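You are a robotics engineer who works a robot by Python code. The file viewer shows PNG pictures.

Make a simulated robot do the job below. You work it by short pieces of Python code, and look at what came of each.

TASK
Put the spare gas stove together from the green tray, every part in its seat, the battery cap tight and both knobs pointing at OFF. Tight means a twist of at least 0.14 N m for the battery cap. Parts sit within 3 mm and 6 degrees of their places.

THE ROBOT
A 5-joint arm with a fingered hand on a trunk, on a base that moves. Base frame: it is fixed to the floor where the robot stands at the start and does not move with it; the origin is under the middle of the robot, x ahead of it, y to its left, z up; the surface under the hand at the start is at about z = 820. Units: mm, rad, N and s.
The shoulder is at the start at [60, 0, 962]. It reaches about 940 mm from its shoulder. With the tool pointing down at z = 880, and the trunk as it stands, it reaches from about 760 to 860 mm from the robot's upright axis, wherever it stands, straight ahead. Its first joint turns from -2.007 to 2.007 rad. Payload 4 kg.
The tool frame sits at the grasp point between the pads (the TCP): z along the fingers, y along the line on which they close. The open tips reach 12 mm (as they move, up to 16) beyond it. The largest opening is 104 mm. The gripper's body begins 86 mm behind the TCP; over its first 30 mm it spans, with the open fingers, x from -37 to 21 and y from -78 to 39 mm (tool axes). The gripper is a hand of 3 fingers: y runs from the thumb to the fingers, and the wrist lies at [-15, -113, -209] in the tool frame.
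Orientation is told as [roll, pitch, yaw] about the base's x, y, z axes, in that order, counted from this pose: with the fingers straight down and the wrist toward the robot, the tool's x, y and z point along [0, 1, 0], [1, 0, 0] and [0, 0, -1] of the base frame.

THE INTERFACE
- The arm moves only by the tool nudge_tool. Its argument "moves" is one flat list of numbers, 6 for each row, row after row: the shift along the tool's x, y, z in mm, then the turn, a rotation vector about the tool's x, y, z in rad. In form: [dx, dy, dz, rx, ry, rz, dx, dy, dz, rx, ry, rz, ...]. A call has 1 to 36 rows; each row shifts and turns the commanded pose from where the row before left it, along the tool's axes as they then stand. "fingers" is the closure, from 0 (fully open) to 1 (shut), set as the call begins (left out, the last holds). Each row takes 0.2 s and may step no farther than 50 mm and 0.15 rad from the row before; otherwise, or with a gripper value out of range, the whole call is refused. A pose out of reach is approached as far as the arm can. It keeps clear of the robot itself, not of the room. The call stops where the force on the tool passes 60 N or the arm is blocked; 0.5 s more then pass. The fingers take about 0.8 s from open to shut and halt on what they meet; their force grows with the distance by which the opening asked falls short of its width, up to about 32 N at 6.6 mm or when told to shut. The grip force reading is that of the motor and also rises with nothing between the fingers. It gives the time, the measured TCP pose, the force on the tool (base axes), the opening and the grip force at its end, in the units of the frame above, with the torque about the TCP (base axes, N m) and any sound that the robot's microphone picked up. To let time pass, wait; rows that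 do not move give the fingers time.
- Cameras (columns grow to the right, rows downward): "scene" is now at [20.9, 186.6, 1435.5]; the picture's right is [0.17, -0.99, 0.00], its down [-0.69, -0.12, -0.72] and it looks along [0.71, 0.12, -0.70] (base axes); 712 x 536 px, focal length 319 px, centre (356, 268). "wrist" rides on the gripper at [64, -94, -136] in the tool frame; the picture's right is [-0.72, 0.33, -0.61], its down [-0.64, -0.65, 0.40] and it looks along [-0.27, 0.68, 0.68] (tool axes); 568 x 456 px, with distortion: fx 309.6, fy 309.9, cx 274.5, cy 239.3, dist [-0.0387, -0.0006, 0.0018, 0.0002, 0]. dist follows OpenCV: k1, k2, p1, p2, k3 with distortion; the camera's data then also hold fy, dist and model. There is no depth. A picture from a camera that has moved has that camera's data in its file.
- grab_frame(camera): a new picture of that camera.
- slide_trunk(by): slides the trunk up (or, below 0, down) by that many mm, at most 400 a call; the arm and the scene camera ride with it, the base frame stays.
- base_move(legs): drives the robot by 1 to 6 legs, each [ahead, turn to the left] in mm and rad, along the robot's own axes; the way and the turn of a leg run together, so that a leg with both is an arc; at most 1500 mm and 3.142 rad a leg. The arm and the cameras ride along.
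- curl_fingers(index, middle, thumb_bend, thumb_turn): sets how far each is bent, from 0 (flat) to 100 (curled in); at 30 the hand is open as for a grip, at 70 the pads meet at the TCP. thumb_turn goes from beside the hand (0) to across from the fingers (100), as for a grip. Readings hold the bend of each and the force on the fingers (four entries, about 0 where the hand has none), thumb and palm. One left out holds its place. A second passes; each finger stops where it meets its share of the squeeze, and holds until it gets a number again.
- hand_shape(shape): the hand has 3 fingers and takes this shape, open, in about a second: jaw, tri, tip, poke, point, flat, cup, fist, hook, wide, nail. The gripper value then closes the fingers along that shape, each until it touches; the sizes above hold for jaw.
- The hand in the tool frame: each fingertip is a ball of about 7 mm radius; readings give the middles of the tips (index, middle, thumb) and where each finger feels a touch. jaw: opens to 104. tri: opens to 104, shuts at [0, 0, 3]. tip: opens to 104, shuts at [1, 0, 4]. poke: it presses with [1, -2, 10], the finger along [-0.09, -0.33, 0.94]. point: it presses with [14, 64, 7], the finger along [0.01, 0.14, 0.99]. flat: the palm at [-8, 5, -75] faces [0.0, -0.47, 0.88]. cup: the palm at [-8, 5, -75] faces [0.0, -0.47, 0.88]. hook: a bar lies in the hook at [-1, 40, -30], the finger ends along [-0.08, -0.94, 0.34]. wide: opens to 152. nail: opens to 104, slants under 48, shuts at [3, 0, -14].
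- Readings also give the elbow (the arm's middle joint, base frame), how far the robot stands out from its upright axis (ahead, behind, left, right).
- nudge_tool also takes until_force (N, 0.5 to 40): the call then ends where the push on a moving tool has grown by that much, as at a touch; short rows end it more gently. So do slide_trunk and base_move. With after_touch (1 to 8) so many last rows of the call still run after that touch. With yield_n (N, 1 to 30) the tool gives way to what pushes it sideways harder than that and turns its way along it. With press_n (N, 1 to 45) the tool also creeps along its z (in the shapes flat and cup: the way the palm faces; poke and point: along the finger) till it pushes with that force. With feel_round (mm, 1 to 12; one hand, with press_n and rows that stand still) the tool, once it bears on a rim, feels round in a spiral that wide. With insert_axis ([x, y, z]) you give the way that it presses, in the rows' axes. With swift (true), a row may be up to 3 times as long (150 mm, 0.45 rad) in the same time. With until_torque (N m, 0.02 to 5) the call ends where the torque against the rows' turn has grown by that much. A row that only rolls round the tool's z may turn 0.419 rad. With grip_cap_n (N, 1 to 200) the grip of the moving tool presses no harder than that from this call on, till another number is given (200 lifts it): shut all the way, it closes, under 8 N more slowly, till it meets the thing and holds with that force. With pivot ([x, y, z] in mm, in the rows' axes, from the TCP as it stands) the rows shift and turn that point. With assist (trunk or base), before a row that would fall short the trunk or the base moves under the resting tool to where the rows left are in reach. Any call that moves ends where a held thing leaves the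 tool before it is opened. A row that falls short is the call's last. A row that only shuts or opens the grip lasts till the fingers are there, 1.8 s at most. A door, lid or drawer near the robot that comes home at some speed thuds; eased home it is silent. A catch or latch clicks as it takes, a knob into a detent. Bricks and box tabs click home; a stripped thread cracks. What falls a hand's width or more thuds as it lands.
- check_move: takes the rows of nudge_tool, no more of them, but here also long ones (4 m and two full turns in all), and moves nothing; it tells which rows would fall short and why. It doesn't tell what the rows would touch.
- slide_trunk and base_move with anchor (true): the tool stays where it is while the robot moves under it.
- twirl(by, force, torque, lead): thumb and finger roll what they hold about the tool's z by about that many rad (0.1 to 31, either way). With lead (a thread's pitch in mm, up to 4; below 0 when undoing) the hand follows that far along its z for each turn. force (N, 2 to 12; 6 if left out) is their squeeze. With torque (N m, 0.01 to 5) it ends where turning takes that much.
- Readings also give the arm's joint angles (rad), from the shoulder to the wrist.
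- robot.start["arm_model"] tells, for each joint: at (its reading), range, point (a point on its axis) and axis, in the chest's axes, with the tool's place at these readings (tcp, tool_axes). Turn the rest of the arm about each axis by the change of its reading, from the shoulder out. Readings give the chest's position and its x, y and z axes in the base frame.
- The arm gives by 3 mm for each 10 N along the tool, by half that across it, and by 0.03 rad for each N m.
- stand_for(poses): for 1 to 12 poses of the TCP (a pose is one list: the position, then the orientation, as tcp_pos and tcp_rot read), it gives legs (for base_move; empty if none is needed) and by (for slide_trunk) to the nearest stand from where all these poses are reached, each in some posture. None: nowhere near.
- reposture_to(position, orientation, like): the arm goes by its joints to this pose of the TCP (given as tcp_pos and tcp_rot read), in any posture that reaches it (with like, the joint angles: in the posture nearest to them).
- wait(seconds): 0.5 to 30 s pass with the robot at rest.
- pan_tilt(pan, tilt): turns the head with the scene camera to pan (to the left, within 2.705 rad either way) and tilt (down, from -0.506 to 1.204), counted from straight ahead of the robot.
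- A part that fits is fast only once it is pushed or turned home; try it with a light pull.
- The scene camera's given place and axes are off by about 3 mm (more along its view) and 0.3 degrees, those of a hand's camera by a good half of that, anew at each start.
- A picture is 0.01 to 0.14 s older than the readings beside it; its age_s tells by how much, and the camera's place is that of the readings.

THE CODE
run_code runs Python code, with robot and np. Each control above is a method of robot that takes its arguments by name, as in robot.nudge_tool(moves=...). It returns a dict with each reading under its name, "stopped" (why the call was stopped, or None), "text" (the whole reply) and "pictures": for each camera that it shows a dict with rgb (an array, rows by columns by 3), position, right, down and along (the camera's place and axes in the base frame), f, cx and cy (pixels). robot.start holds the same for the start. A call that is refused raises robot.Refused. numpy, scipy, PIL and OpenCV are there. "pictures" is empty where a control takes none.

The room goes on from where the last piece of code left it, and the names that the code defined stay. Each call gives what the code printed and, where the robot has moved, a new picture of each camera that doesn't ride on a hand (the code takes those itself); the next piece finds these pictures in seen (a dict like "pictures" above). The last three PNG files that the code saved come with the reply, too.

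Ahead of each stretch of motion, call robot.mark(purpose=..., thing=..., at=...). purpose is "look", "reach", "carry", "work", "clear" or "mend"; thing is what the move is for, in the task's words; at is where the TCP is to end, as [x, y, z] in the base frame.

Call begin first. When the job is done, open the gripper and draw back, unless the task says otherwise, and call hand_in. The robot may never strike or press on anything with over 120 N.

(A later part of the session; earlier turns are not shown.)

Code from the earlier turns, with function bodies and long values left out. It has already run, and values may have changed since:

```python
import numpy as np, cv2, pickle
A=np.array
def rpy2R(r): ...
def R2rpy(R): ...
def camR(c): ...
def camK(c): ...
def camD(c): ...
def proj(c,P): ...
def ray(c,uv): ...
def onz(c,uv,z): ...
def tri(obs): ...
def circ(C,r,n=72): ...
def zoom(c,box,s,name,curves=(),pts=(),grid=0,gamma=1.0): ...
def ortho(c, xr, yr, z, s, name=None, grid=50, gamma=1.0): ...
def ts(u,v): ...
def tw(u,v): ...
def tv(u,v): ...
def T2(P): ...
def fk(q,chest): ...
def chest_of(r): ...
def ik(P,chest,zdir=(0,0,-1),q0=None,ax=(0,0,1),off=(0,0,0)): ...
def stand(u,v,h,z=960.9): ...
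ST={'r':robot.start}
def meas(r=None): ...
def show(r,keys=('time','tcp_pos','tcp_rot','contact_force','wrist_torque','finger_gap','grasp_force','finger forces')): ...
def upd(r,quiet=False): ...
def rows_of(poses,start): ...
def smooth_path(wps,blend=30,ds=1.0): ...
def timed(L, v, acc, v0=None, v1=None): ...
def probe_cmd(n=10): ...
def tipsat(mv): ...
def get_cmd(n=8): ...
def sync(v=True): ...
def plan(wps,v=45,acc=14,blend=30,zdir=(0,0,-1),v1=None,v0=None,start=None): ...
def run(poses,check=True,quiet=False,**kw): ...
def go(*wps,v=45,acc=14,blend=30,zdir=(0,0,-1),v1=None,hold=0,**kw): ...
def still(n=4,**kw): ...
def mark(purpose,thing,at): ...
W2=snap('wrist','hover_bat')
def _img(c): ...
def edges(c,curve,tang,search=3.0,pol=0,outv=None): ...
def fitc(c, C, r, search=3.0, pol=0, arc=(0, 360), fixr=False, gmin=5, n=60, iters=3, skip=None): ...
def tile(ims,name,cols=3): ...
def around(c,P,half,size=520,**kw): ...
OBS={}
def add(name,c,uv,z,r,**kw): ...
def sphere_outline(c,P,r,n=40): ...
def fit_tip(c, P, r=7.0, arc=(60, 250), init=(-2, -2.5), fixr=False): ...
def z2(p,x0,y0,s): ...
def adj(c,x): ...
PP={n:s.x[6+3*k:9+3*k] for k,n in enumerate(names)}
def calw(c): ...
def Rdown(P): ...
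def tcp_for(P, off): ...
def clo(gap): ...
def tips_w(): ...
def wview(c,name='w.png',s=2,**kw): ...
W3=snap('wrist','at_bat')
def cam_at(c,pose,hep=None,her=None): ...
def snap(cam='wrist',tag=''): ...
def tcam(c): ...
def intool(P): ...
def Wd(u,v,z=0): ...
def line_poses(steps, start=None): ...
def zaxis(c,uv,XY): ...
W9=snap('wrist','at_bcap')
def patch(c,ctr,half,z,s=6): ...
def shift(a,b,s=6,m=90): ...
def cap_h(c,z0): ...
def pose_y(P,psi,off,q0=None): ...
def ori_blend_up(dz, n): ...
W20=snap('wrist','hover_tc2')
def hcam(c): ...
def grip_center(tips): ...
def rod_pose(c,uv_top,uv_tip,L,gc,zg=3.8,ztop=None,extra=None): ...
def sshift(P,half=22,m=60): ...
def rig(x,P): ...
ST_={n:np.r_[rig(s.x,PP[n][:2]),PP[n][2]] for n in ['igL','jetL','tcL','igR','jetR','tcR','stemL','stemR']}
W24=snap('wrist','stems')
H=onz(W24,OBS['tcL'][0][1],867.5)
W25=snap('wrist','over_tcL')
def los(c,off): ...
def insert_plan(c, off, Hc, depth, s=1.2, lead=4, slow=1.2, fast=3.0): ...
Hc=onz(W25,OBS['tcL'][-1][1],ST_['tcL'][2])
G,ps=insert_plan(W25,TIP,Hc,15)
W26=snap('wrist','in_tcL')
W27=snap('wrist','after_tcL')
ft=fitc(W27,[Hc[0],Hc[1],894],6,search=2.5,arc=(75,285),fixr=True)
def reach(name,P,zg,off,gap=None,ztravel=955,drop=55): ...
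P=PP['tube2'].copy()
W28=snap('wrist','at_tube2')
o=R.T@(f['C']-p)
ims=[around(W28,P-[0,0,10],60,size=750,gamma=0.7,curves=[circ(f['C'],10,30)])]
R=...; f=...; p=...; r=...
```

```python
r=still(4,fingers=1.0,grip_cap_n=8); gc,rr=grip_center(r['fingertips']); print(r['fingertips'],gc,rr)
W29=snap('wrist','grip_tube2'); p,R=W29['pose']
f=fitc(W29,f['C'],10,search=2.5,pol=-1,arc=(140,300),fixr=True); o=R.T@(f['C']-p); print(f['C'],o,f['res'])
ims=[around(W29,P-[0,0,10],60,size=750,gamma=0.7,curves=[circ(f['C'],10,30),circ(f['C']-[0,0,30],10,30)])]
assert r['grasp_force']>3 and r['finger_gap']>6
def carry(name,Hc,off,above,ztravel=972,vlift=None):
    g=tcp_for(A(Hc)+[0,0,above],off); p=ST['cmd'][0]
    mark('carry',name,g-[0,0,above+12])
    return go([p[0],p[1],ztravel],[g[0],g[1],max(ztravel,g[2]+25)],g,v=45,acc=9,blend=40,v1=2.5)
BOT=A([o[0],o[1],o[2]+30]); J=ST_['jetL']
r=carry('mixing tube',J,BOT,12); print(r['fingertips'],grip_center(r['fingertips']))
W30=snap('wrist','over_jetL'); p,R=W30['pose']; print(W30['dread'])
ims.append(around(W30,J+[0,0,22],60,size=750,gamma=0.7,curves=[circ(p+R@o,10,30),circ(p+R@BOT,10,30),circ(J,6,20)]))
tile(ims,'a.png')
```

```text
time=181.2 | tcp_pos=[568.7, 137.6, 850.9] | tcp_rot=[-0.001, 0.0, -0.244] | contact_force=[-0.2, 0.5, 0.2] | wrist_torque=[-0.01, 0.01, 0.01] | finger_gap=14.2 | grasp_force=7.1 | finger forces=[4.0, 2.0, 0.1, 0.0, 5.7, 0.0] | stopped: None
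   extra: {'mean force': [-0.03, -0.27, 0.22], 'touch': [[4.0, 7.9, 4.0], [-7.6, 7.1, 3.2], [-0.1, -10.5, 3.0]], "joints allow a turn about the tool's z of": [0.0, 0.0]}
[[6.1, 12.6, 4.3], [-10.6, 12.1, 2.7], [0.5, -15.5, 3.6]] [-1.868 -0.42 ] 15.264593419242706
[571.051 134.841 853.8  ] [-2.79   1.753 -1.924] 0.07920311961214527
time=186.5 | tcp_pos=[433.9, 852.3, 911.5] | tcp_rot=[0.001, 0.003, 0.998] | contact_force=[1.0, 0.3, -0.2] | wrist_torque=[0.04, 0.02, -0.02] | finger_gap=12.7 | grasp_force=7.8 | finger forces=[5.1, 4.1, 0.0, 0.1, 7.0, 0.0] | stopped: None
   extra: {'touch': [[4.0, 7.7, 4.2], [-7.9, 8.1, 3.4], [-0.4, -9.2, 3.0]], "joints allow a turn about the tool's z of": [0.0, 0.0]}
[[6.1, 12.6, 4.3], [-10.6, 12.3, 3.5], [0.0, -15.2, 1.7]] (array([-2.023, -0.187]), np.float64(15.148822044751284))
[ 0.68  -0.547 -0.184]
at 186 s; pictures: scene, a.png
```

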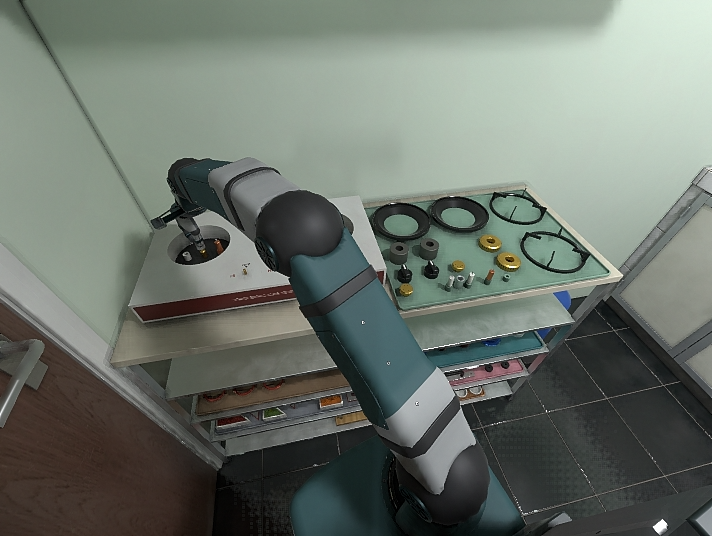

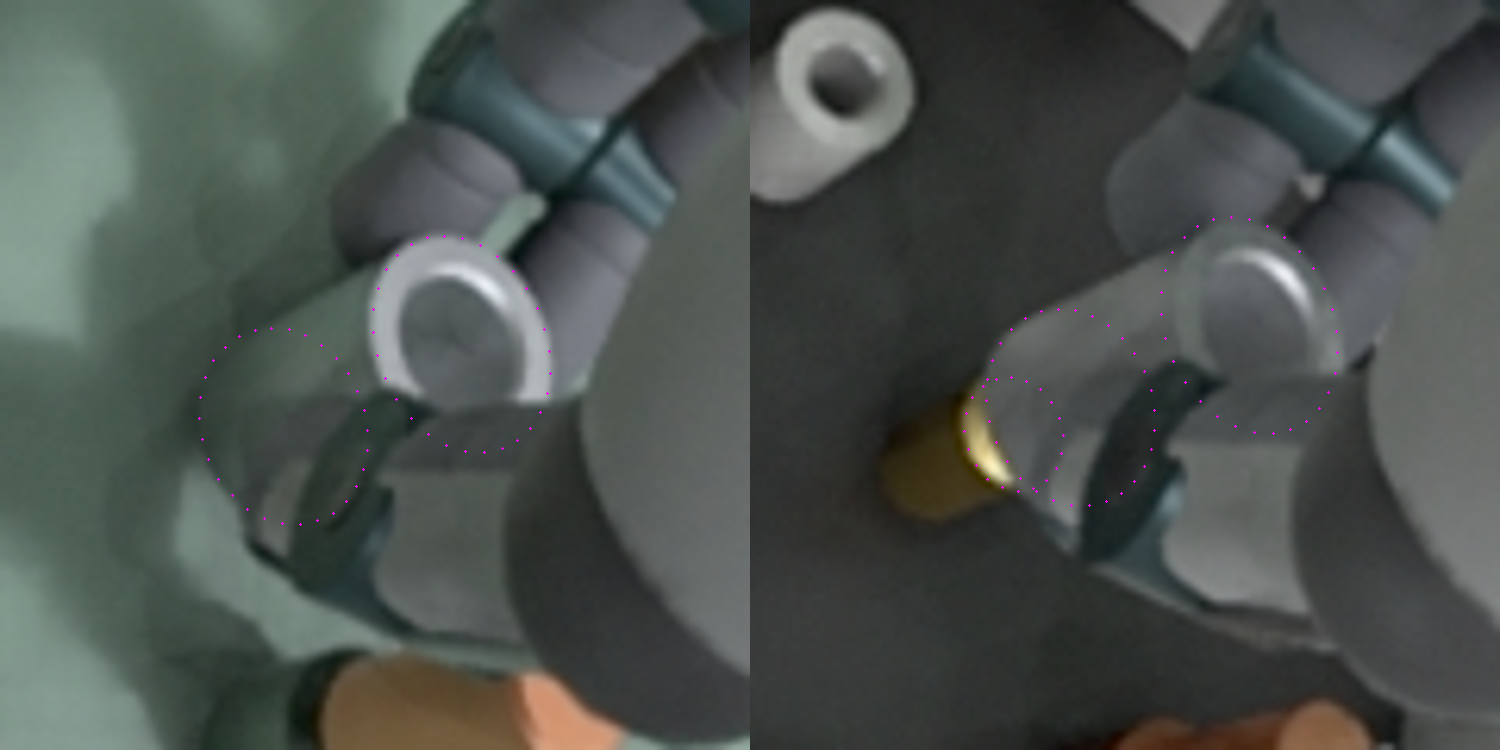

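```python
BOT=A([-2.5,1.35,27.5])
fb=fitc(W30,p+R@BOT,10,search=2,arc=(-100,20),fixr=True,gmin=3); print(R.T@(fb['C']-p),fb['res'],fb['n'])
ft=fitc(W30,p+R@(BOT-[0,0,30]),10,search=2,arc=(140,300),fixr=True,gmin=3); print(R.T@(ft['C']-p),ft['res'],ft['n'])
fi=fitc(W30,ST_['igL'],8.1,pol=-1,search=2,arc=(70,290)); dI=fi['C']-ST_['igL']; print(dI)
fj=fitc(W30,J+dI,6.05,pol=-1,search=1.5,arc=(-60,70),fixr=True); print(fj['C']-J,fj['res'])
tile([around(W30,J+[0,0,22],45,size=900,gamma=0.6,curves=[circ(fb['C'],10,40),circ(ft['C'],10,40),circ(J+dI,6,20)])],'a.png')
```

```text
[-2.456  0.825 27.501] 0.08313897333743953 18
[-3.411  1.314 -2.5  ] 0.15002251193698501 21
[0.011 0.601 0.   ]
[0.028 0.542 0.   ] 0.05809958582406515
at 186 s; pictures: a.png
```

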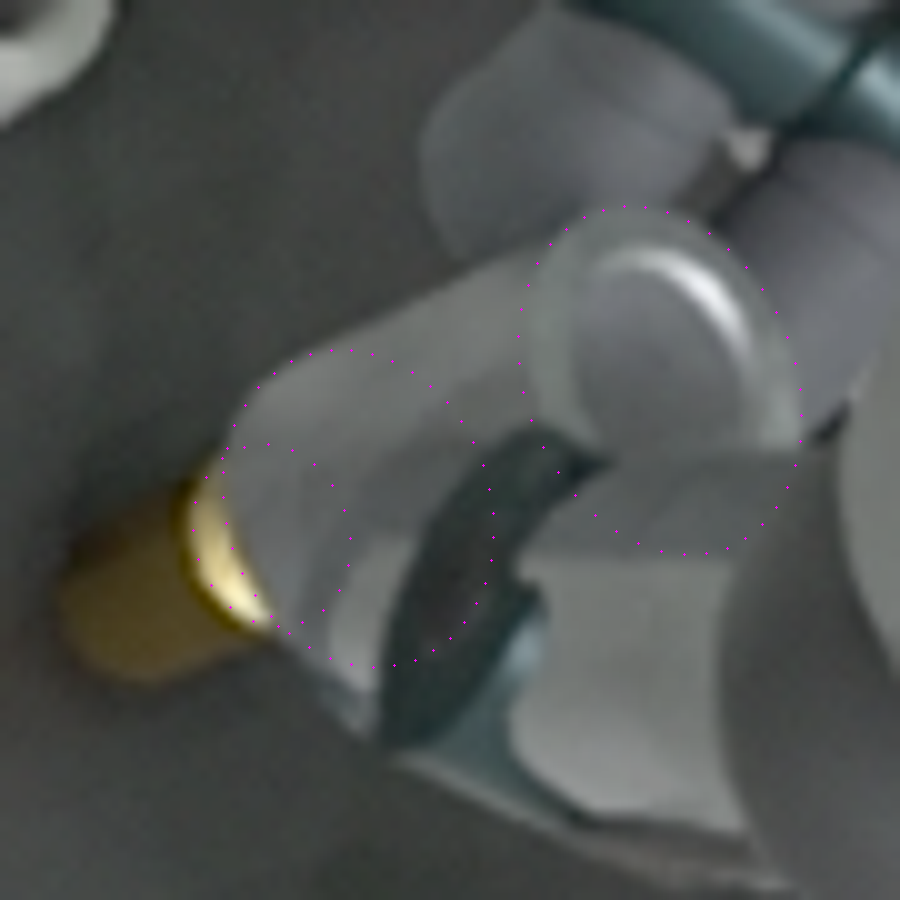

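```python
BOT=A([-2.4,0.7,27.3]); Hc=J+[0,0.55,0]
G,ps=insert_plan(W30,BOT,Hc,21,s=0.6); print(G)
r=run(ps,until_force=3); print(r['fingertips'],'depth',G[2]-ST['cmd'][0][2])
W31=snap('wrist','on_jetL')
tile([around(W31,J+[0,0,0],45,size=800,gamma=0.6,grid=10)],'a.png')
```

```text
[435.387 853.487 897.79 ]
time=191.4 | tcp_pos=[435.8, 854.9, 876.2] | tcp_rot=[0.001, 0.002, 0.998] | contact_force=[0.0, -0.1, 1.7] | wrist_torque=[0.0, -0.02, 0.0] | finger_gap=12.7 | grasp_force=8.3 | finger forces=[4.7, 4.8, 0.1, 0.0, 7.4, 0.0] | stopped: stopped in row 21: the force on the tool changed by as much as was asked; the commanded pose now lies on the row's line, as far along as the tool got
   extra: {'touch': [[2.1, 7.7, 4.0], [-8.1, 7.8, 3.7], [0.2, -9.2, 3.3]], "joints allow a turn about the tool's z of": [0.0, 0.0], 'stopped in row 21': "the force on the tool changed by as much as was asked; the commanded pose now lies on the row's line, as far along as the tool got"}
   aim [435.19 853.81 875.78] [-0.    -0.     0.997]  meas-aim [0.61 1.09 0.42]  aim-tracked [-0.2   0.32  1.99]
[[5.9, 10.7, 4.8], [-11.0, 11.0, 4.3], [1.1, -15.3, 3.2]] depth 22.011025315074903
at 191 s; pictures: scene, a.png
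```

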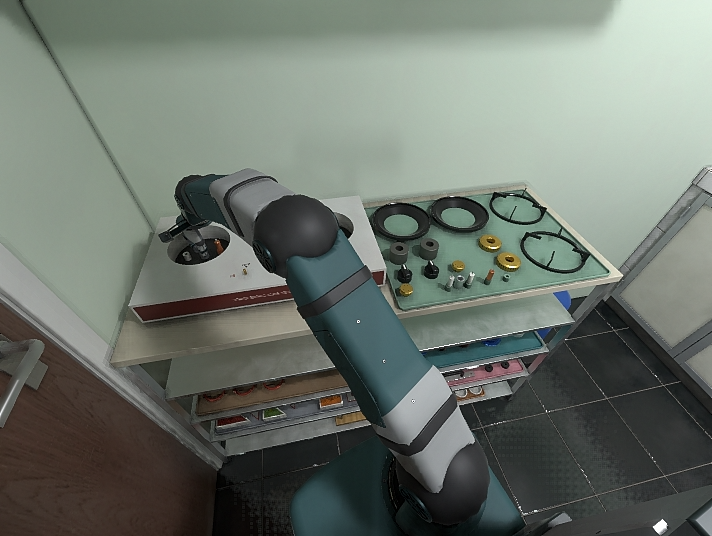

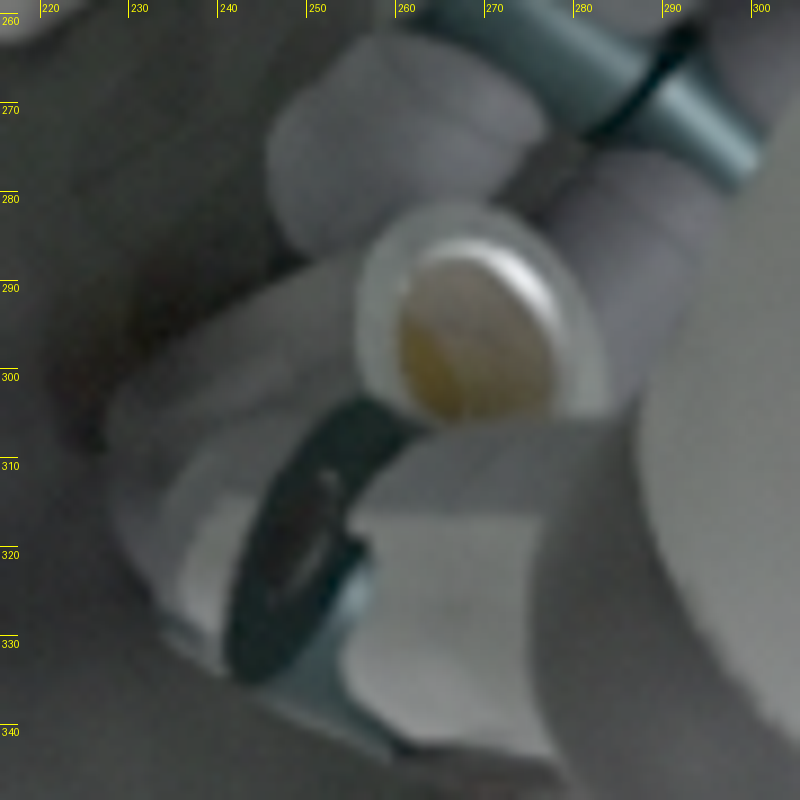

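```python
for c in (W25,W27):
    ff=fitc(c,[J[0],J[1],849],75.4,search=4,arc=(120,250),pol=1,fixr=True); print(ff['C'],ff['res'],zaxis(c,ff['uv'],J))
    fj=fitc(c,[J[0],J[1],849],6,search=3,arc=(-80,80),fixr=True,gmin=3); print('jet foot',fj['C'],zaxis(c,fj['uv'],J))
    fs=fitc(c,[*ST_['igL'][:2],849],8.1,search=3,arc=(-80,80),fixr=True,gmin=3); print('socket foot',fs['C'],zaxis(c,fs['uv'],ST_['igL']))
p,R=W31['pose']
ft=fitc(W31,p+R@A([-2.8,1,-2.6]),10,search=2.5,arc=(140,300),fixr=True,gmin=3); print(ft['C'],R.T@(ft['C']-p))
fi=fitc(W31,ST_['igL'],8.1,pol=-1,search=2,arc=(70,290)); dI=fi['C']-ST_['igL']; print(dI, zaxis(W31,ft['uv'],J+dI))
```

```text
[437.498 851.908 849.   ] 0.18072632724250653 [437.576 851.972 848.829]
jet foot [438.995 853.595 849.   ] [437.353 852.245 852.535]
socket foot [420.619 891.099 849.   ] [419.928 890.048 850.85 ]
[437.061 851.422 849.   ] 0.09882108179548381 [437.638 851.9   847.545]
jet foot [438.718 853.222 849.   ] [437.432 852.149 852.189]
socket foot [420.733 890.807 849.   ] [420.148 889.906 850.801]
[438.571 853.536 878.364] [-3.424  1.222 -2.6  ]
[-0.348  0.437  0.   ] [436.961 852.86  880.346]
at 191 s; pictures: none, as the robot has not moved
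```

```python
def release(name,gap,n=2):
    mark('clear',name,ST['cmd'][0]+[0,0,60]); return still(n,fingers=clo(gap),quiet=True)
r=release('mixing tube',29); print(r['finger_gap'],r['grasp_force'])
P=A([538.9,129.6,867.0])
r=reach('thermocouple',P,857,(-0.8,-0.3,3.9),ztravel=958); print(r['fingertips'])
W32=snap('wrist','at_tc1'); p,R=W32['pose']; print(W32['dread'])
f=fitc(W32,P,6.0,search=2.5,arc=(75,285),fixr=True); o=R.T@(f['C']-p); print(f['C'],o,f['res'])
wview(W32,curves=[circ(f['C'],6,30)])
```

```text
29.8 0.1
time=197.5 | tcp_pos=[538.6, 130.6, 860.9] | tcp_rot=[0.001, -0.003, -0.271] | contact_force=[0.0, -0.2, 0.4] | wrist_torque=[-0.01, 0.04, 0.01] | finger_gap=29.8 | grasp_force=0.0 | finger forces=[0.0, 0.0, 0.0, 0.0, 0.1, 0.0] | stopped: None
   extra: {"joints allow a turn about the tool's z of": [0.0, 0.0]}
[[6.8, 21.0, 4.7], [-11.1, 22.0, 4.5], [1.3, -22.9, 3.0]]
[ 1.292 -1.309  0.021]
[539.066 129.194 867.   ] [-1.66   0.493 -6.109] 0.14111675707127955
at 198 s; pictures: scene, w.png
```

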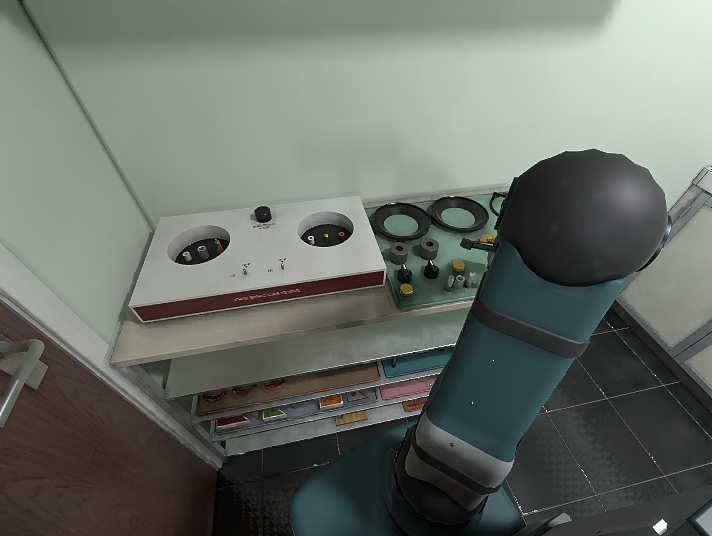

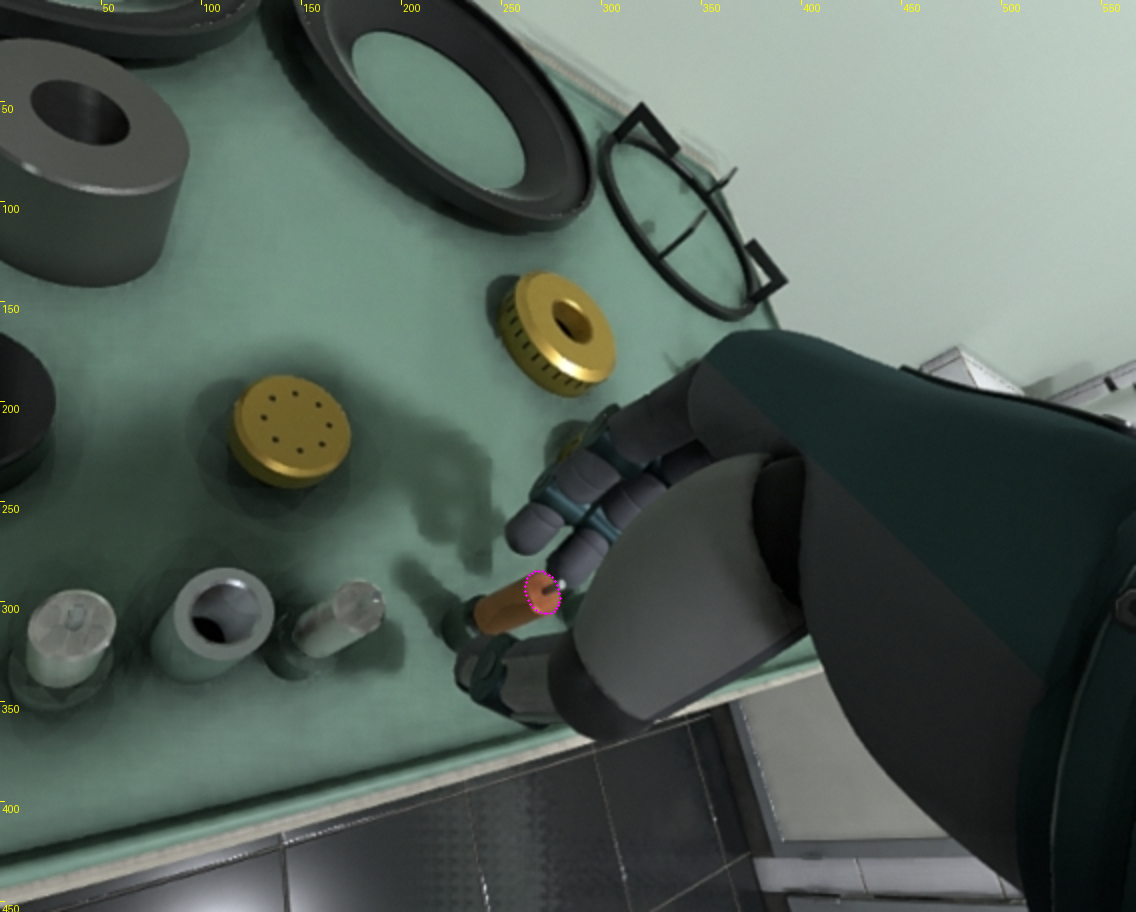

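```python
r=still(4,fingers=1.0,grip_cap_n=7); print(r['fingertips'],grip_center(r['fingertips']))
W33=snap('wrist','grip_tc1'); p,R=W33['pose']
f=fitc(W33,f['C'],6.0,search=2.5,arc=(140,290),fixr=True); print(f['C'],R.T@(f['C']-p),f['res'])
ims=[around(W33,P-[0,0,15],45,size=800,gamma=0.6,curves=[circ(f['C'],6,30)])]
assert r['grasp_force']>3
TIP=A([-2.5,0,35.0]); H=onz(W24,OBS['tcR'][0][1],868.0); print(H)
g=tcp_for(H+[0,0,14],TIP); p=ST['cmd'][0]
mark('carry','thermocouple',g-[0,0,30])
ps=plan([p+[0,0,22]],v=9,acc=3,v1=9); ps+=plan([[p[0],p[1],968],[g[0],g[1],968],g],v=45,acc=9,blend=40,v0=10,v1=2.5,start=ps[-1])
r=run(ps); print(r['fingertips'],grip_center(r['fingertips']))
W34=snap('wrist','over_tcR'); p,R=W34['pose']; print(W34['dread'])
ims.append(around(W34,H+[0,0,22],45,size=800,gamma=0.6,grid=10,curves=[circ(H,8.1,40),circ(p+R@TIP,3,20)]))
tile(ims,'a.png'); wview(W34,gamma=0.7)
```

```text
time=199.3 | tcp_pos=[538.6, 131.0, 861.6] | tcp_rot=[0.001, -0.003, -0.271] | contact_force=[0.5, -0.1, 0.8] | wrist_torque=[-0.03, 0.0, 0.01] | finger_gap=5.0 | grasp_force=4.9 | finger forces=[3.8, 2.0, 0.0, 0.0, 4.6, 0.0] | stopped: None
   extra: {'mean force': [-0.09, -0.23, 0.48], 'touch': [[1.6, 4.0, 3.1], [-7.1, 3.9, 4.8], [-0.6, -6.0, 2.4]], "joints allow a turn about the tool's z of": [0.0, 0.0]}
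[[5.3, 7.8, 3.2], [-10.6, 7.7, 3.8], [-0.1, -12.3, 2.3]] (array([-2.596, -0.854]), np.float64(11.714875058671138))
[539.173 127.196 867.   ] [-3.323  0.998 -6.378] 0.24846927140281935
[588.252 525.426 868.   ]
time=203.8 | tcp_pos=[587.6, 526.9, 918.4] | tcp_rot=[0.001, 0.0, 0.462] | contact_force=[-0.5, 0.0, 0.0] | wrist_torque=[-0.02, 0.01, 0.02] | finger_gap=1.8 | grasp_force=5.3 | finger forces=[3.3, 2.7, 0.0, 0.1, 4.4, 0.0] | stopped: None
   extra: {'touch': [[2.5, 3.8, 3.7], [-8.3, 4.0, 4.9], [-0.8, -5.7, 2.9]], "joints allow a turn about the tool's z of": [0.0, 0.0]}
[[6.0, 7.1, 4.4], [-10.5, 7.2, 4.6], [0.0, -12.2, 3.4]] (array([-2.299, -0.903]), np.float64(11.528807956872642))
[-0.57  -0.281  1.083]
at 204 s; pictures: scene, a.png, w.png
```

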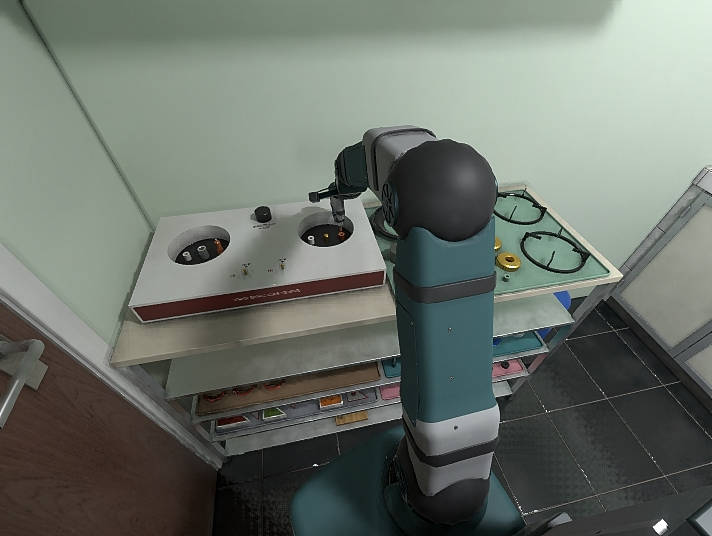

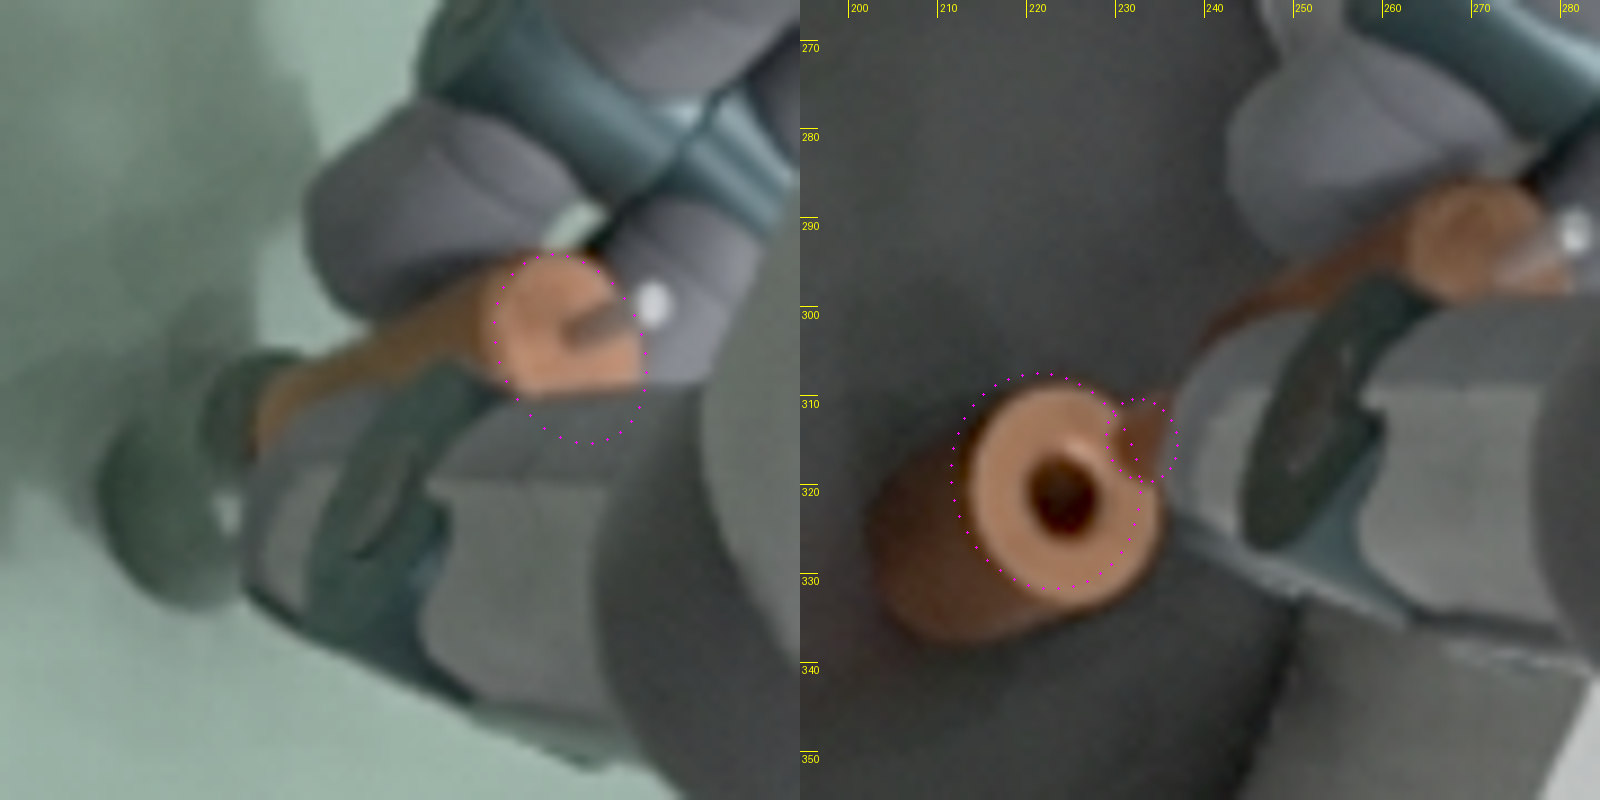

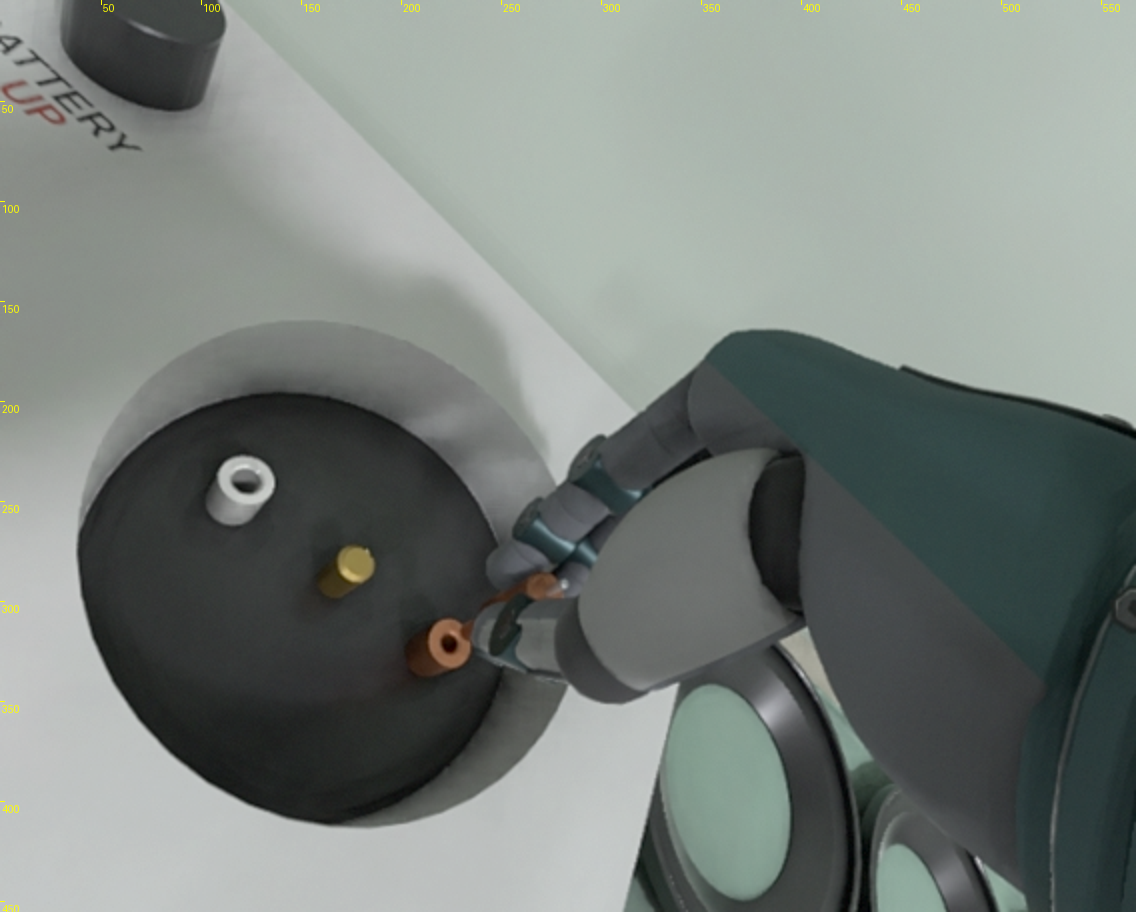

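```python
ims=[]
ft=add('tcR',W34,(224.3,321.3),868.0,8.1,pol=-1,search=1.5,arc=(-140,130))
fj=add('jetR',W34,(177.5,282),870.5,6.1,pol=-1,search=2); fi=add('igR',W34,(123,240.5),868.0,8.1,pol=-1,search=2,arc=(70,290))
for n in ('tcR','jetR'): print(n,tri(OBS[n]))
ftip=fitc(W34,p+R@TIP,3,search=1.5,arc=(-70,80),fixr=True); print(ftip['uv'],R.T@(ftip['C']-p),ftip['res'])
ftop=fitc(W34,p+R@A([-3,1,-6.3]),6,search=2,arc=(170,300),fixr=True); print(ftop['uv'],R.T@(ftop['C']-p),ftop['res'])
gc,_=grip_center(r['fingertips']); top,d,tip,res=rod_pose(W34,ftop['uv'],ftip['uv'],42,gc+[-0.5,0.9],ztop=-6.3); print(top,d,tip,res)
ST_['tcR']=ft['C']; ST_['jetR']=fj['C']; ST_['igR']=fi['C']
assert np.linalg.norm(tip-TIP)<2.5
G,ps=insert_plan(W34,tip,ft['C'],16,s=1.0)
r=run(ps,until_force=3); print(r['fingertips'],'depth',G[2]-ST['cmd'][0][2])
W35=snap('wrist','in_tcR')
tile([around(W35,H+[0,0,12],45,size=700,gamma=0.6,grid=10,curves=[circ(ft['C'],8.1,40)])],'a.png')
```

```text
tcR over_tcR [589.23 523.69 868.  ] 8.06 0.07 45
jetR over_tcR [571.59 561.37 870.5 ] 5.95 0.11 60
igR over_tcR [554.23 599.31 868.  ] 8.12 0.06 36
tcR (array([591.502, 523.953, 864.829]), [array([-0.  ,  0.62]), array([-0.1 , -0.92])])
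jetR (array([573.762, 562.326, 867.159]), [array([-0.12,  0.62]), array([ 0.06, -1.02])])
[233.661 315.537] [-3.056 -0.014 35.   ] 0.12406682721248655
[273.44  296.317] [-3.037  1.035 -6.3  ] 0.21652085297794865
[-2.591  0.341 -7.184] [-0.009 -0.011  1.   ] [-2.984 -0.125 34.811] [-0.027  0.107 -0.005  0.025  0.149  0.317 -0.442]
time=208.1 | tcp_pos=[587.8, 528.0, 886.7] | tcp_rot=[0.0, 0.0, 0.462] | contact_force=[0.9, -1.1, 1.0] | wrist_torque=[0.0, -0.01, 0.0] | finger_gap=2.7 | grasp_force=6.1 | finger forces=[2.4, 3.3, 0.1, 0.0, 4.8, 0.0] | stopped: stopped in row 19: the force on the tool changed by as much as was asked; the commanded pose now lies on the row's line, as far along as the tool got
   extra: {'touch': [[1.3, 2.9, 4.1], [-7.6, 3.4, 4.4], [-0.2, -5.6, 2.6]], "joints allow a turn about the tool's z of": [0.0, 0.0], 'heard': 'snap', 'stopped in row 19': "the force on the tool changed by as much as was asked; the commanded pose now lies on the row's line, as far along as the tool got"}
   aim [588.24 526.83 886.74] [-0.     0.     0.462]  meas-aim [-0.44  1.17 -0.04]  aim-tracked [0.2  0.17 2.49]
[[6.6, 6.8, 3.6], [-10.5, 7.2, 4.6], [-0.3, -11.8, 3.8]] depth 16.506058696780087
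at 208 s; pictures: scene, a.png
```

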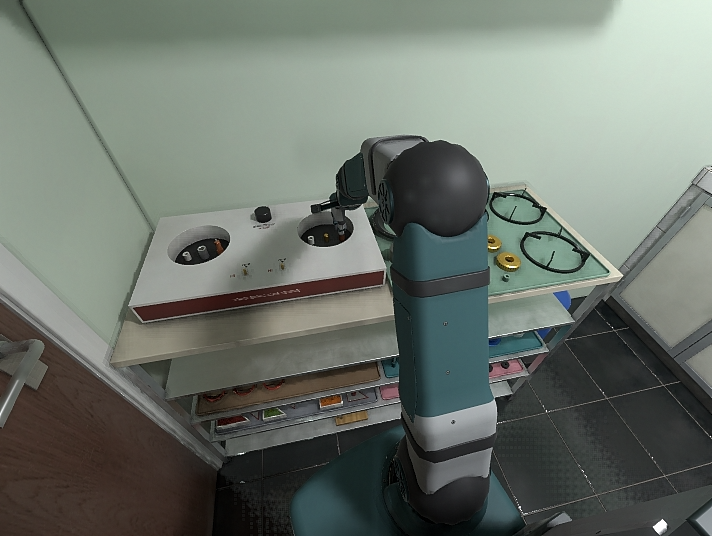

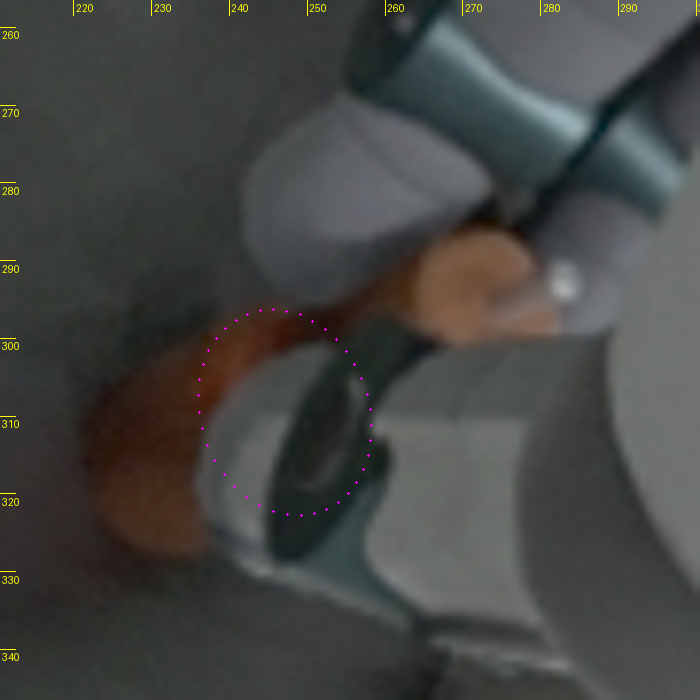

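```python
ims=[]
for n in ('ig1','ig2','tube1','cap2','head2'): OBS[n]=[]
add('ig2',W20,(27.5,365),867,6.8,search=2,arc=(70,290)); add('ig2',W28,(181,373),867,6.8,search=2,arc=(70,290)); add('ig2',W32,(179,303.5),867,6.8,search=2,arc=(70,290))
add('tube1',W28,(101,377.5),854,10,search=2.5,pol=-1); add('tube1',W32,(111.5,306.5),854,10,search=2.5,pol=-1)
add('ig1',W32,(36,312),867,6.8,search=2.5,arc=(70,290))
def holes(c,guess):
    out=[]
    I=_img(c).sum(2)
    for u in guess:
        x,y=int(round(u[0])),int(round(u[1])); w=I[y-3:y+4,x-3:x+4]; i,j=np.unravel_index(w.argmin(),w.shape); x+=j-3; y+=i-3
        w=I[y-2:y+3,x-2:x+3]; w=np.maximum(np.percentile(w,70)-w,0); Y,X=np.mgrid[y-2:y+3,x-2:x+3]; out.append([(w*X).sum()/w.sum(),(w*Y).sum()/w.sum()])
    return A(out)
def hole_center(c,guess,z):
    Q=onz(c,holes(c,guess),z); C=Q.mean(0); return C,np.linalg.norm(Q-C,axis=1).round(2)
hg={'W3':(W3,[(193,641),(222,651),(234,678),(222,708),(191,723),(158,714),(146,685),(161,654)]),'W28':(W28,[(296,469),(321,481),(333,505),(324,528),(299,538),(271,526),(259,500),(270,477)]),'W32':(W32,[(295,393),(318,404),(329,425),(322,444),(300,450),(275,439),(264,417),(272,398)])}
for k,(c,gs) in hg.items():
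    C,rr=hole_center(c,[tw(*q) for q in gs],843); print(k,C,rr); OBS['cap2'].append((c,proj(c,C)[0]))
add('head2',W28,(28,76.5),861,11,search=3,pol=1); add('head2',W32,(40,56),861,11,search=3,pol=1); add('head2',W9,(89,297),861,11,search=3,pol=1); add('head2',W2,(23,275.5),861,11,search=3,pol=1)
for n in ('ig2','tube1','cap2','head2'): PP[n]=tri(OBS[n])[0]; print(n,tri(OBS[n]))
tile(ims,'a.png',cols=5)
P=PP['ig2']; cur=[circ(P,6.8,30),circ([P[0],P[1],841],6.8,30),circ([P[0],P[1],824],8,30)]
tile([around(c,P-[0,0,18],55,size=700,curves=cur,gamma=0.6) for c in (W28,W32)],'b.png')
```

```text
ig2 hover_tc2 [516.09 176.95 867.  ] 6.21 0.08 33
ig2 at_tube2 [517.6  176.55 867.  ] 6.25 0.06 30
ig2 at_tc1 [516.33 177.08 867.  ] 5.88 0.12 34
tube1 at_tube2 [510.64 200.35 854.  ] 10.07 0.07 60
tube1 at_tc1 [509.8  200.77 854.  ] 9.99 0.07 60
ig1 at_tc1 [494.99 224.15 867.  ] 6.2 0.07 34
W3 [569.127 203.728 843.   ] [9.13 9.04 9.06 9.1  9.08 9.1  9.06 9.1 ]
W28 [570.686 202.753 843.   ] [9.13 9.16 9.17 9.13 9.17 9.13 9.14 9.12]
W32 [569.715 203.128 843.   ] [9.05 9.12 9.05 9.04 9.09 9.05 9.04 9.12]
head2 at_tube2 [612.83 283.96 861.  ] 10.61 0.04 51
head2 at_tc1 [611.28 283.43 861.  ] 10.49 0.06 60
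head2 at_bcap [611.96 284.4  861.  ] 10.61 0.06 60
head2 hover_bat [610.94 284.25 861.  ] 10.45 0.07 60
ig2 (array([516.61 , 176.945, 867.306]), [array([ 0.54, -1.17]), array([-1.44,  2.34]), array([ 0.75, -0.66])])
tube1 (array([511.058, 200.055, 850.339]), [array([-0.88, -0.01]), array([0.75, 0.05])])
cap2 (array([568.826, 203.435, 845.112]), [array([1.29, 0.04]), array([-1.34,  0.82]), array([ 0.17, -0.86])])
head2 (array([611.665, 283.966, 861.124]), [array([-1.63,  1.01]), array([-0.65, -1.23]), array([0.66, 1.24]), array([ 1.06, -0.7 ])])
at 208 s; pictures: a.png, b.png
```

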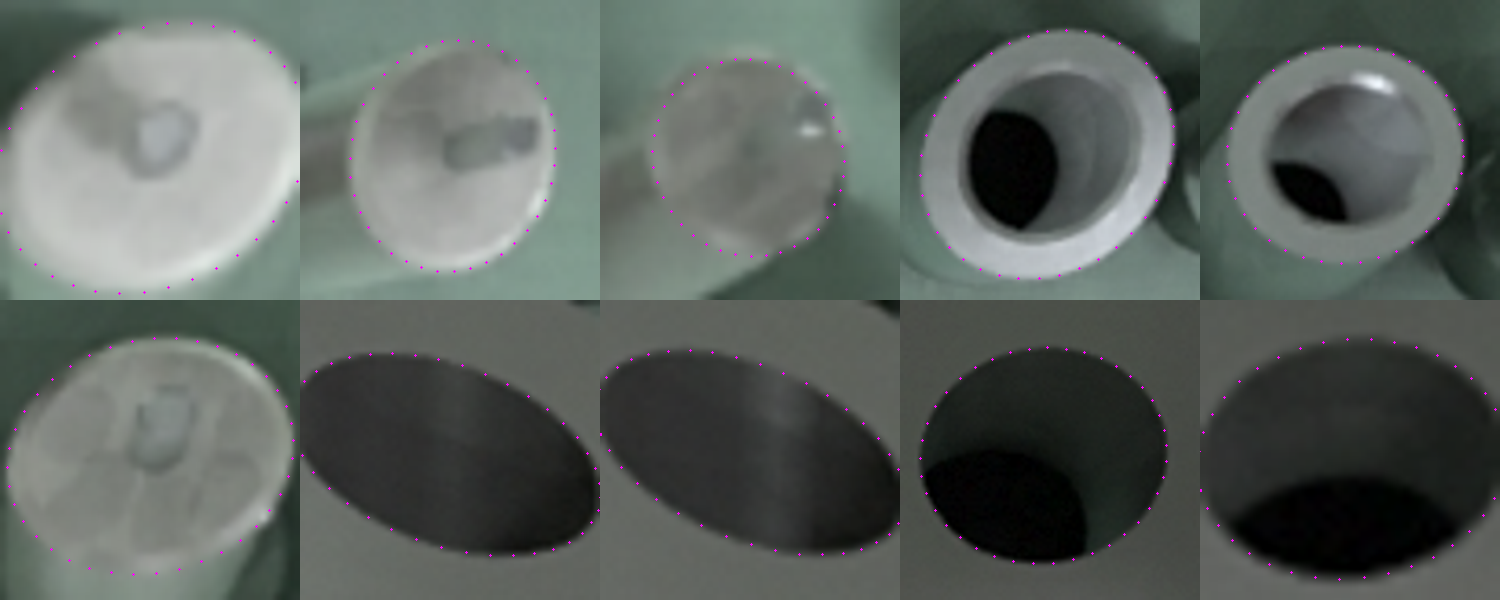

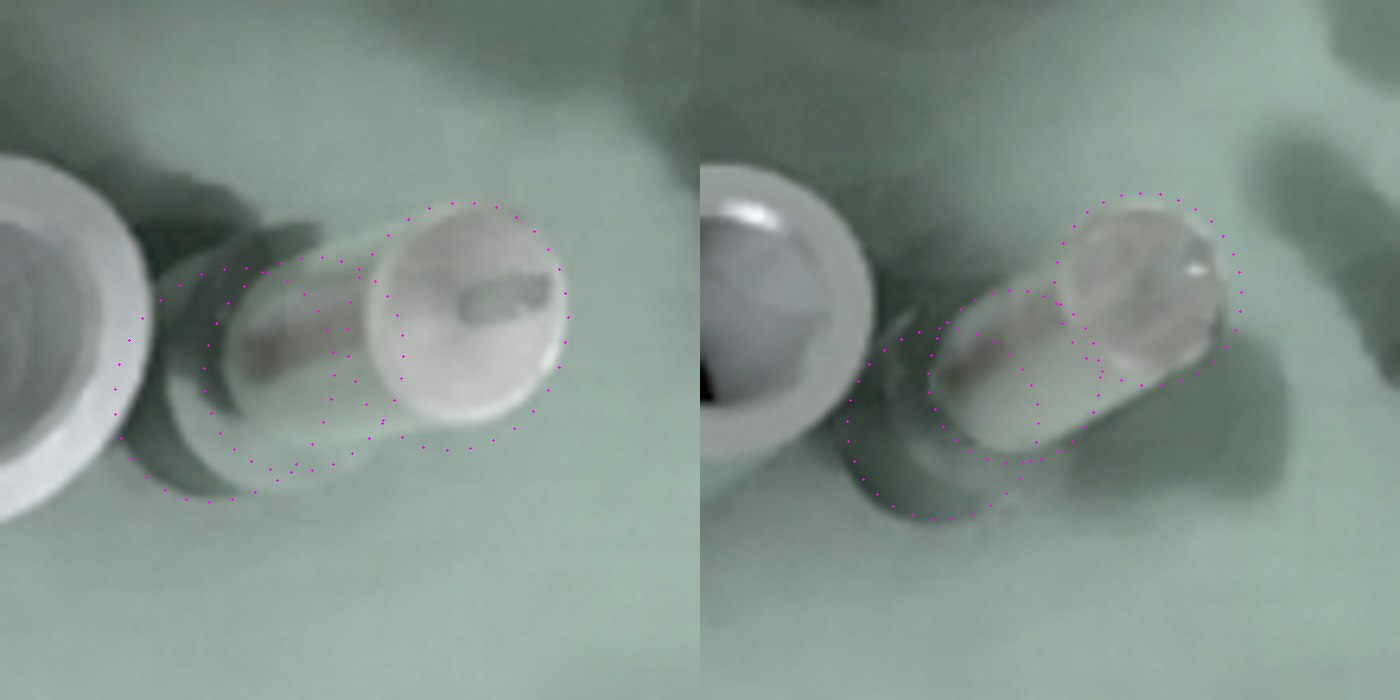

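```python
r=release('thermocouple',27); print(r['finger_gap'],r['grasp_force'])
P=A([516.4,177.0,867.0])
r=reach('igniter',P,857.5,(-1.0,-0.3,3.9),ztravel=955); print(r['fingertips'])
W36=snap('wrist','at_ig2'); p,R=W36['pose']; print(W36['dread'])
f=fitc(W36,P,6.0,search=2.5,arc=(75,285),fixr=True); o=R.T@(f['C']-p); print(f['C'],o,f['res'])
wview(W36,curves=[circ(f['C'],6,30)])
```

```text
27.0 0.0
time=212.6 | tcp_pos=[517.9, 178.6, 860.3] | tcp_rot=[0.001, -0.003, -0.185] | contact_force=[-1.4, 0.4, -0.7] | wrist_torque=[-0.01, 0.02, -0.02] | finger_gap=26.7 | grasp_force=0.1 | finger forces=[0.1, 0.1, 0.0, 0.0, 0.0, 0.0] | stopped: None
   extra: {"joints allow a turn about the tool's z of": [0.0, 0.0]}
[[5.5, 19.8, 3.9], [-11.0, 20.8, 4.3], [0.1, -21.0, 3.3]]
[-0.669 -0.244  0.818]
[517.228 176.523 867.   ] [-1.047  0.706 -5.926] 0.1516400371215127
at 213 s; pictures: scene, w.png
```

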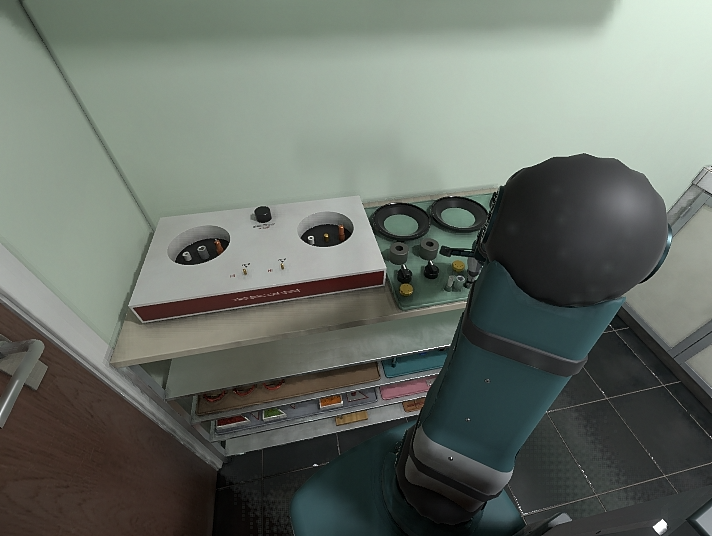

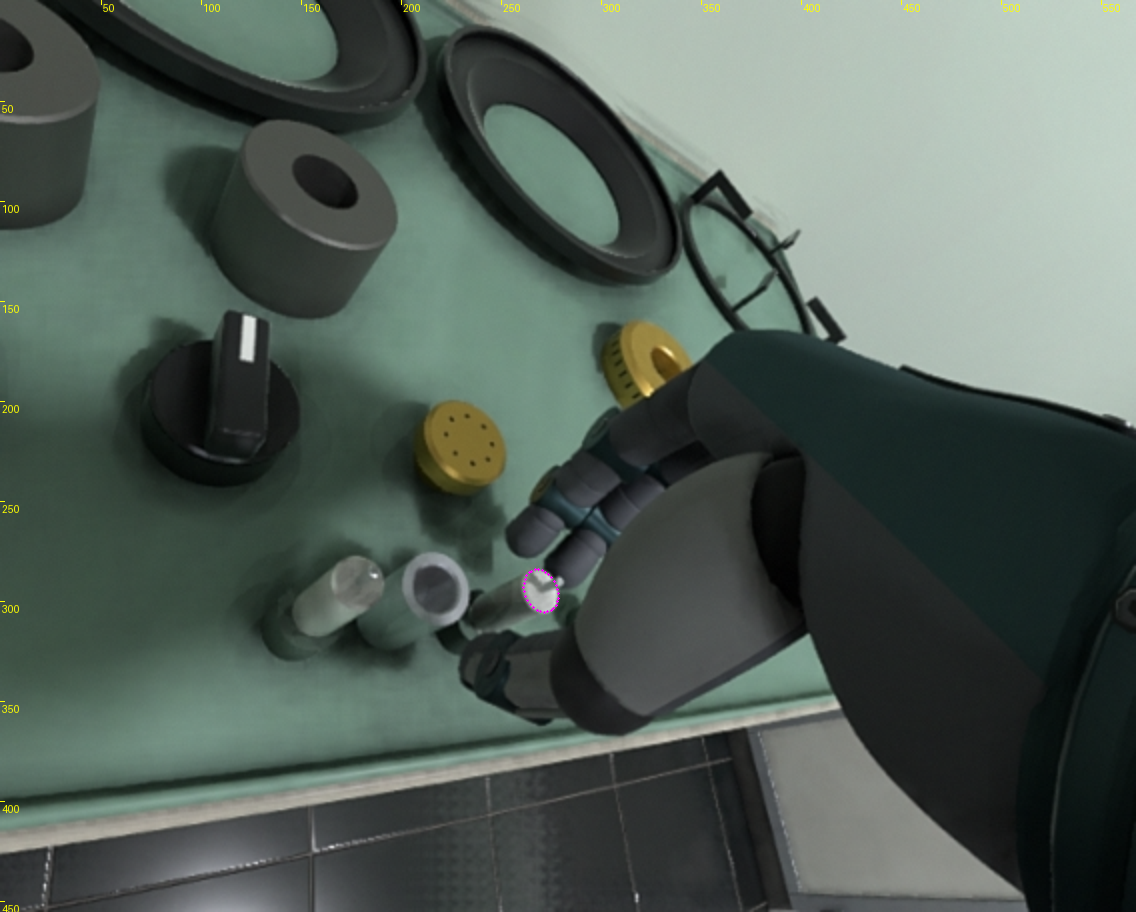

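```python
def carry_rod(name,H,TIP,above=14,zt=968):
    g=tcp_for(H+[0,0,above],TIP); p=ST['cmd'][0]
    mark('carry',name,g-[0,0,above+16])
    ps=plan([p+[0,0,22]],v=9,acc=3,v1=9); ps+=plan([[p[0],p[1],zt],[g[0],g[1],zt],g],v=47,acc=10,blend=40,v0=10,v1=2.5,start=ps[-1])
    return run(ps)
r=still(4,fingers=1.0,grip_cap_n=7); print(r['fingertips'],grip_center(r['fingertips']))
W37=snap('wrist','grip_ig2'); p,R=W37['pose']
f=fitc(W37,f['C'],6.0,search=2.5,arc=(140,290),fixr=True); print(f['C'],R.T@(f['C']-p),f['res'])
ims=[around(W37,P-[0,0,15],45,size=800,gamma=0.6,curves=[circ(f['C'],6,30)])]
assert r['grasp_force']>3
TIP=A([-2.8,0,35.3]); H=ST_['igL']
r=carry_rod('igniter',H,TIP,above=16); print(r['fingertips'],grip_center(r['fingertips']))
W38=snap('wrist','over_igL'); p,R=W38['pose']; print(W38['dread'])
ims.append(around(W38,H+[0,0,22],45,size=800,gamma=0.6,grid=10,curves=[circ(H,8.1,40),circ(p+R@TIP,3.5,20)]))
tile(ims,'a.png'); wview(W38,gamma=0.7)
```

```text
time=214.1 | tcp_pos=[517.7, 178.6, 860.7] | tcp_rot=[0.001, -0.003, -0.185] | contact_force=[0.4, 1.3, 0.1] | wrist_torque=[0.02, -0.03, 0.0] | finger_gap=3.9 | grasp_force=4.2 | finger forces=[4.8, 0.3, 0.0, 0.0, 4.9, 0.1] | stopped: None
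   extra: {'mean force': [-0.04, 0.12, 0.19], 'touch': [[4.1, 3.7, 4.4], [-4.9, 3.0, 3.4], [-1.1, -7.4, 3.3]], "joints allow a turn about the tool's z of": [0.0, 0.0]}
[[6.2, 6.8, 4.5], [-11.4, 6.6, 3.2], [-0.9, -13.3, 2.7]] (array([-2.508, -1.428]), np.float64(11.980206035759775))
[517.179 176.281 867.   ] [-1.273  0.748 -5.779] 0.12353605691225975
time=219.8 | tcp_pos=[418.2, 892.1, 919.5] | tcp_rot=[0.0, -0.003, 1.043] | contact_force=[-0.3, -0.3, 0.5] | wrist_torque=[0.0, 0.02, 0.03] | finger_gap=2.7 | grasp_force=7.0 | finger forces=[6.3, 0.6, 0.0, 0.0, 6.5, 0.0] | stopped: None
   extra: {'touch': [[5.4, 3.4, 3.9], [-5.9, 2.1, 3.5], [0.6, -6.4, 3.0]], "joints allow a turn about the tool's z of": [0.0, 0.0]}
[[7.8, 6.9, 4.7], [-11.4, 6.6, 3.2], [0.4, -12.1, 3.2]] (array([-1.689, -0.345]), np.float64(11.938921349049316))
[-1.089 -0.409 -0.381]
at 220 s; pictures: scene, a.png, w.png
```

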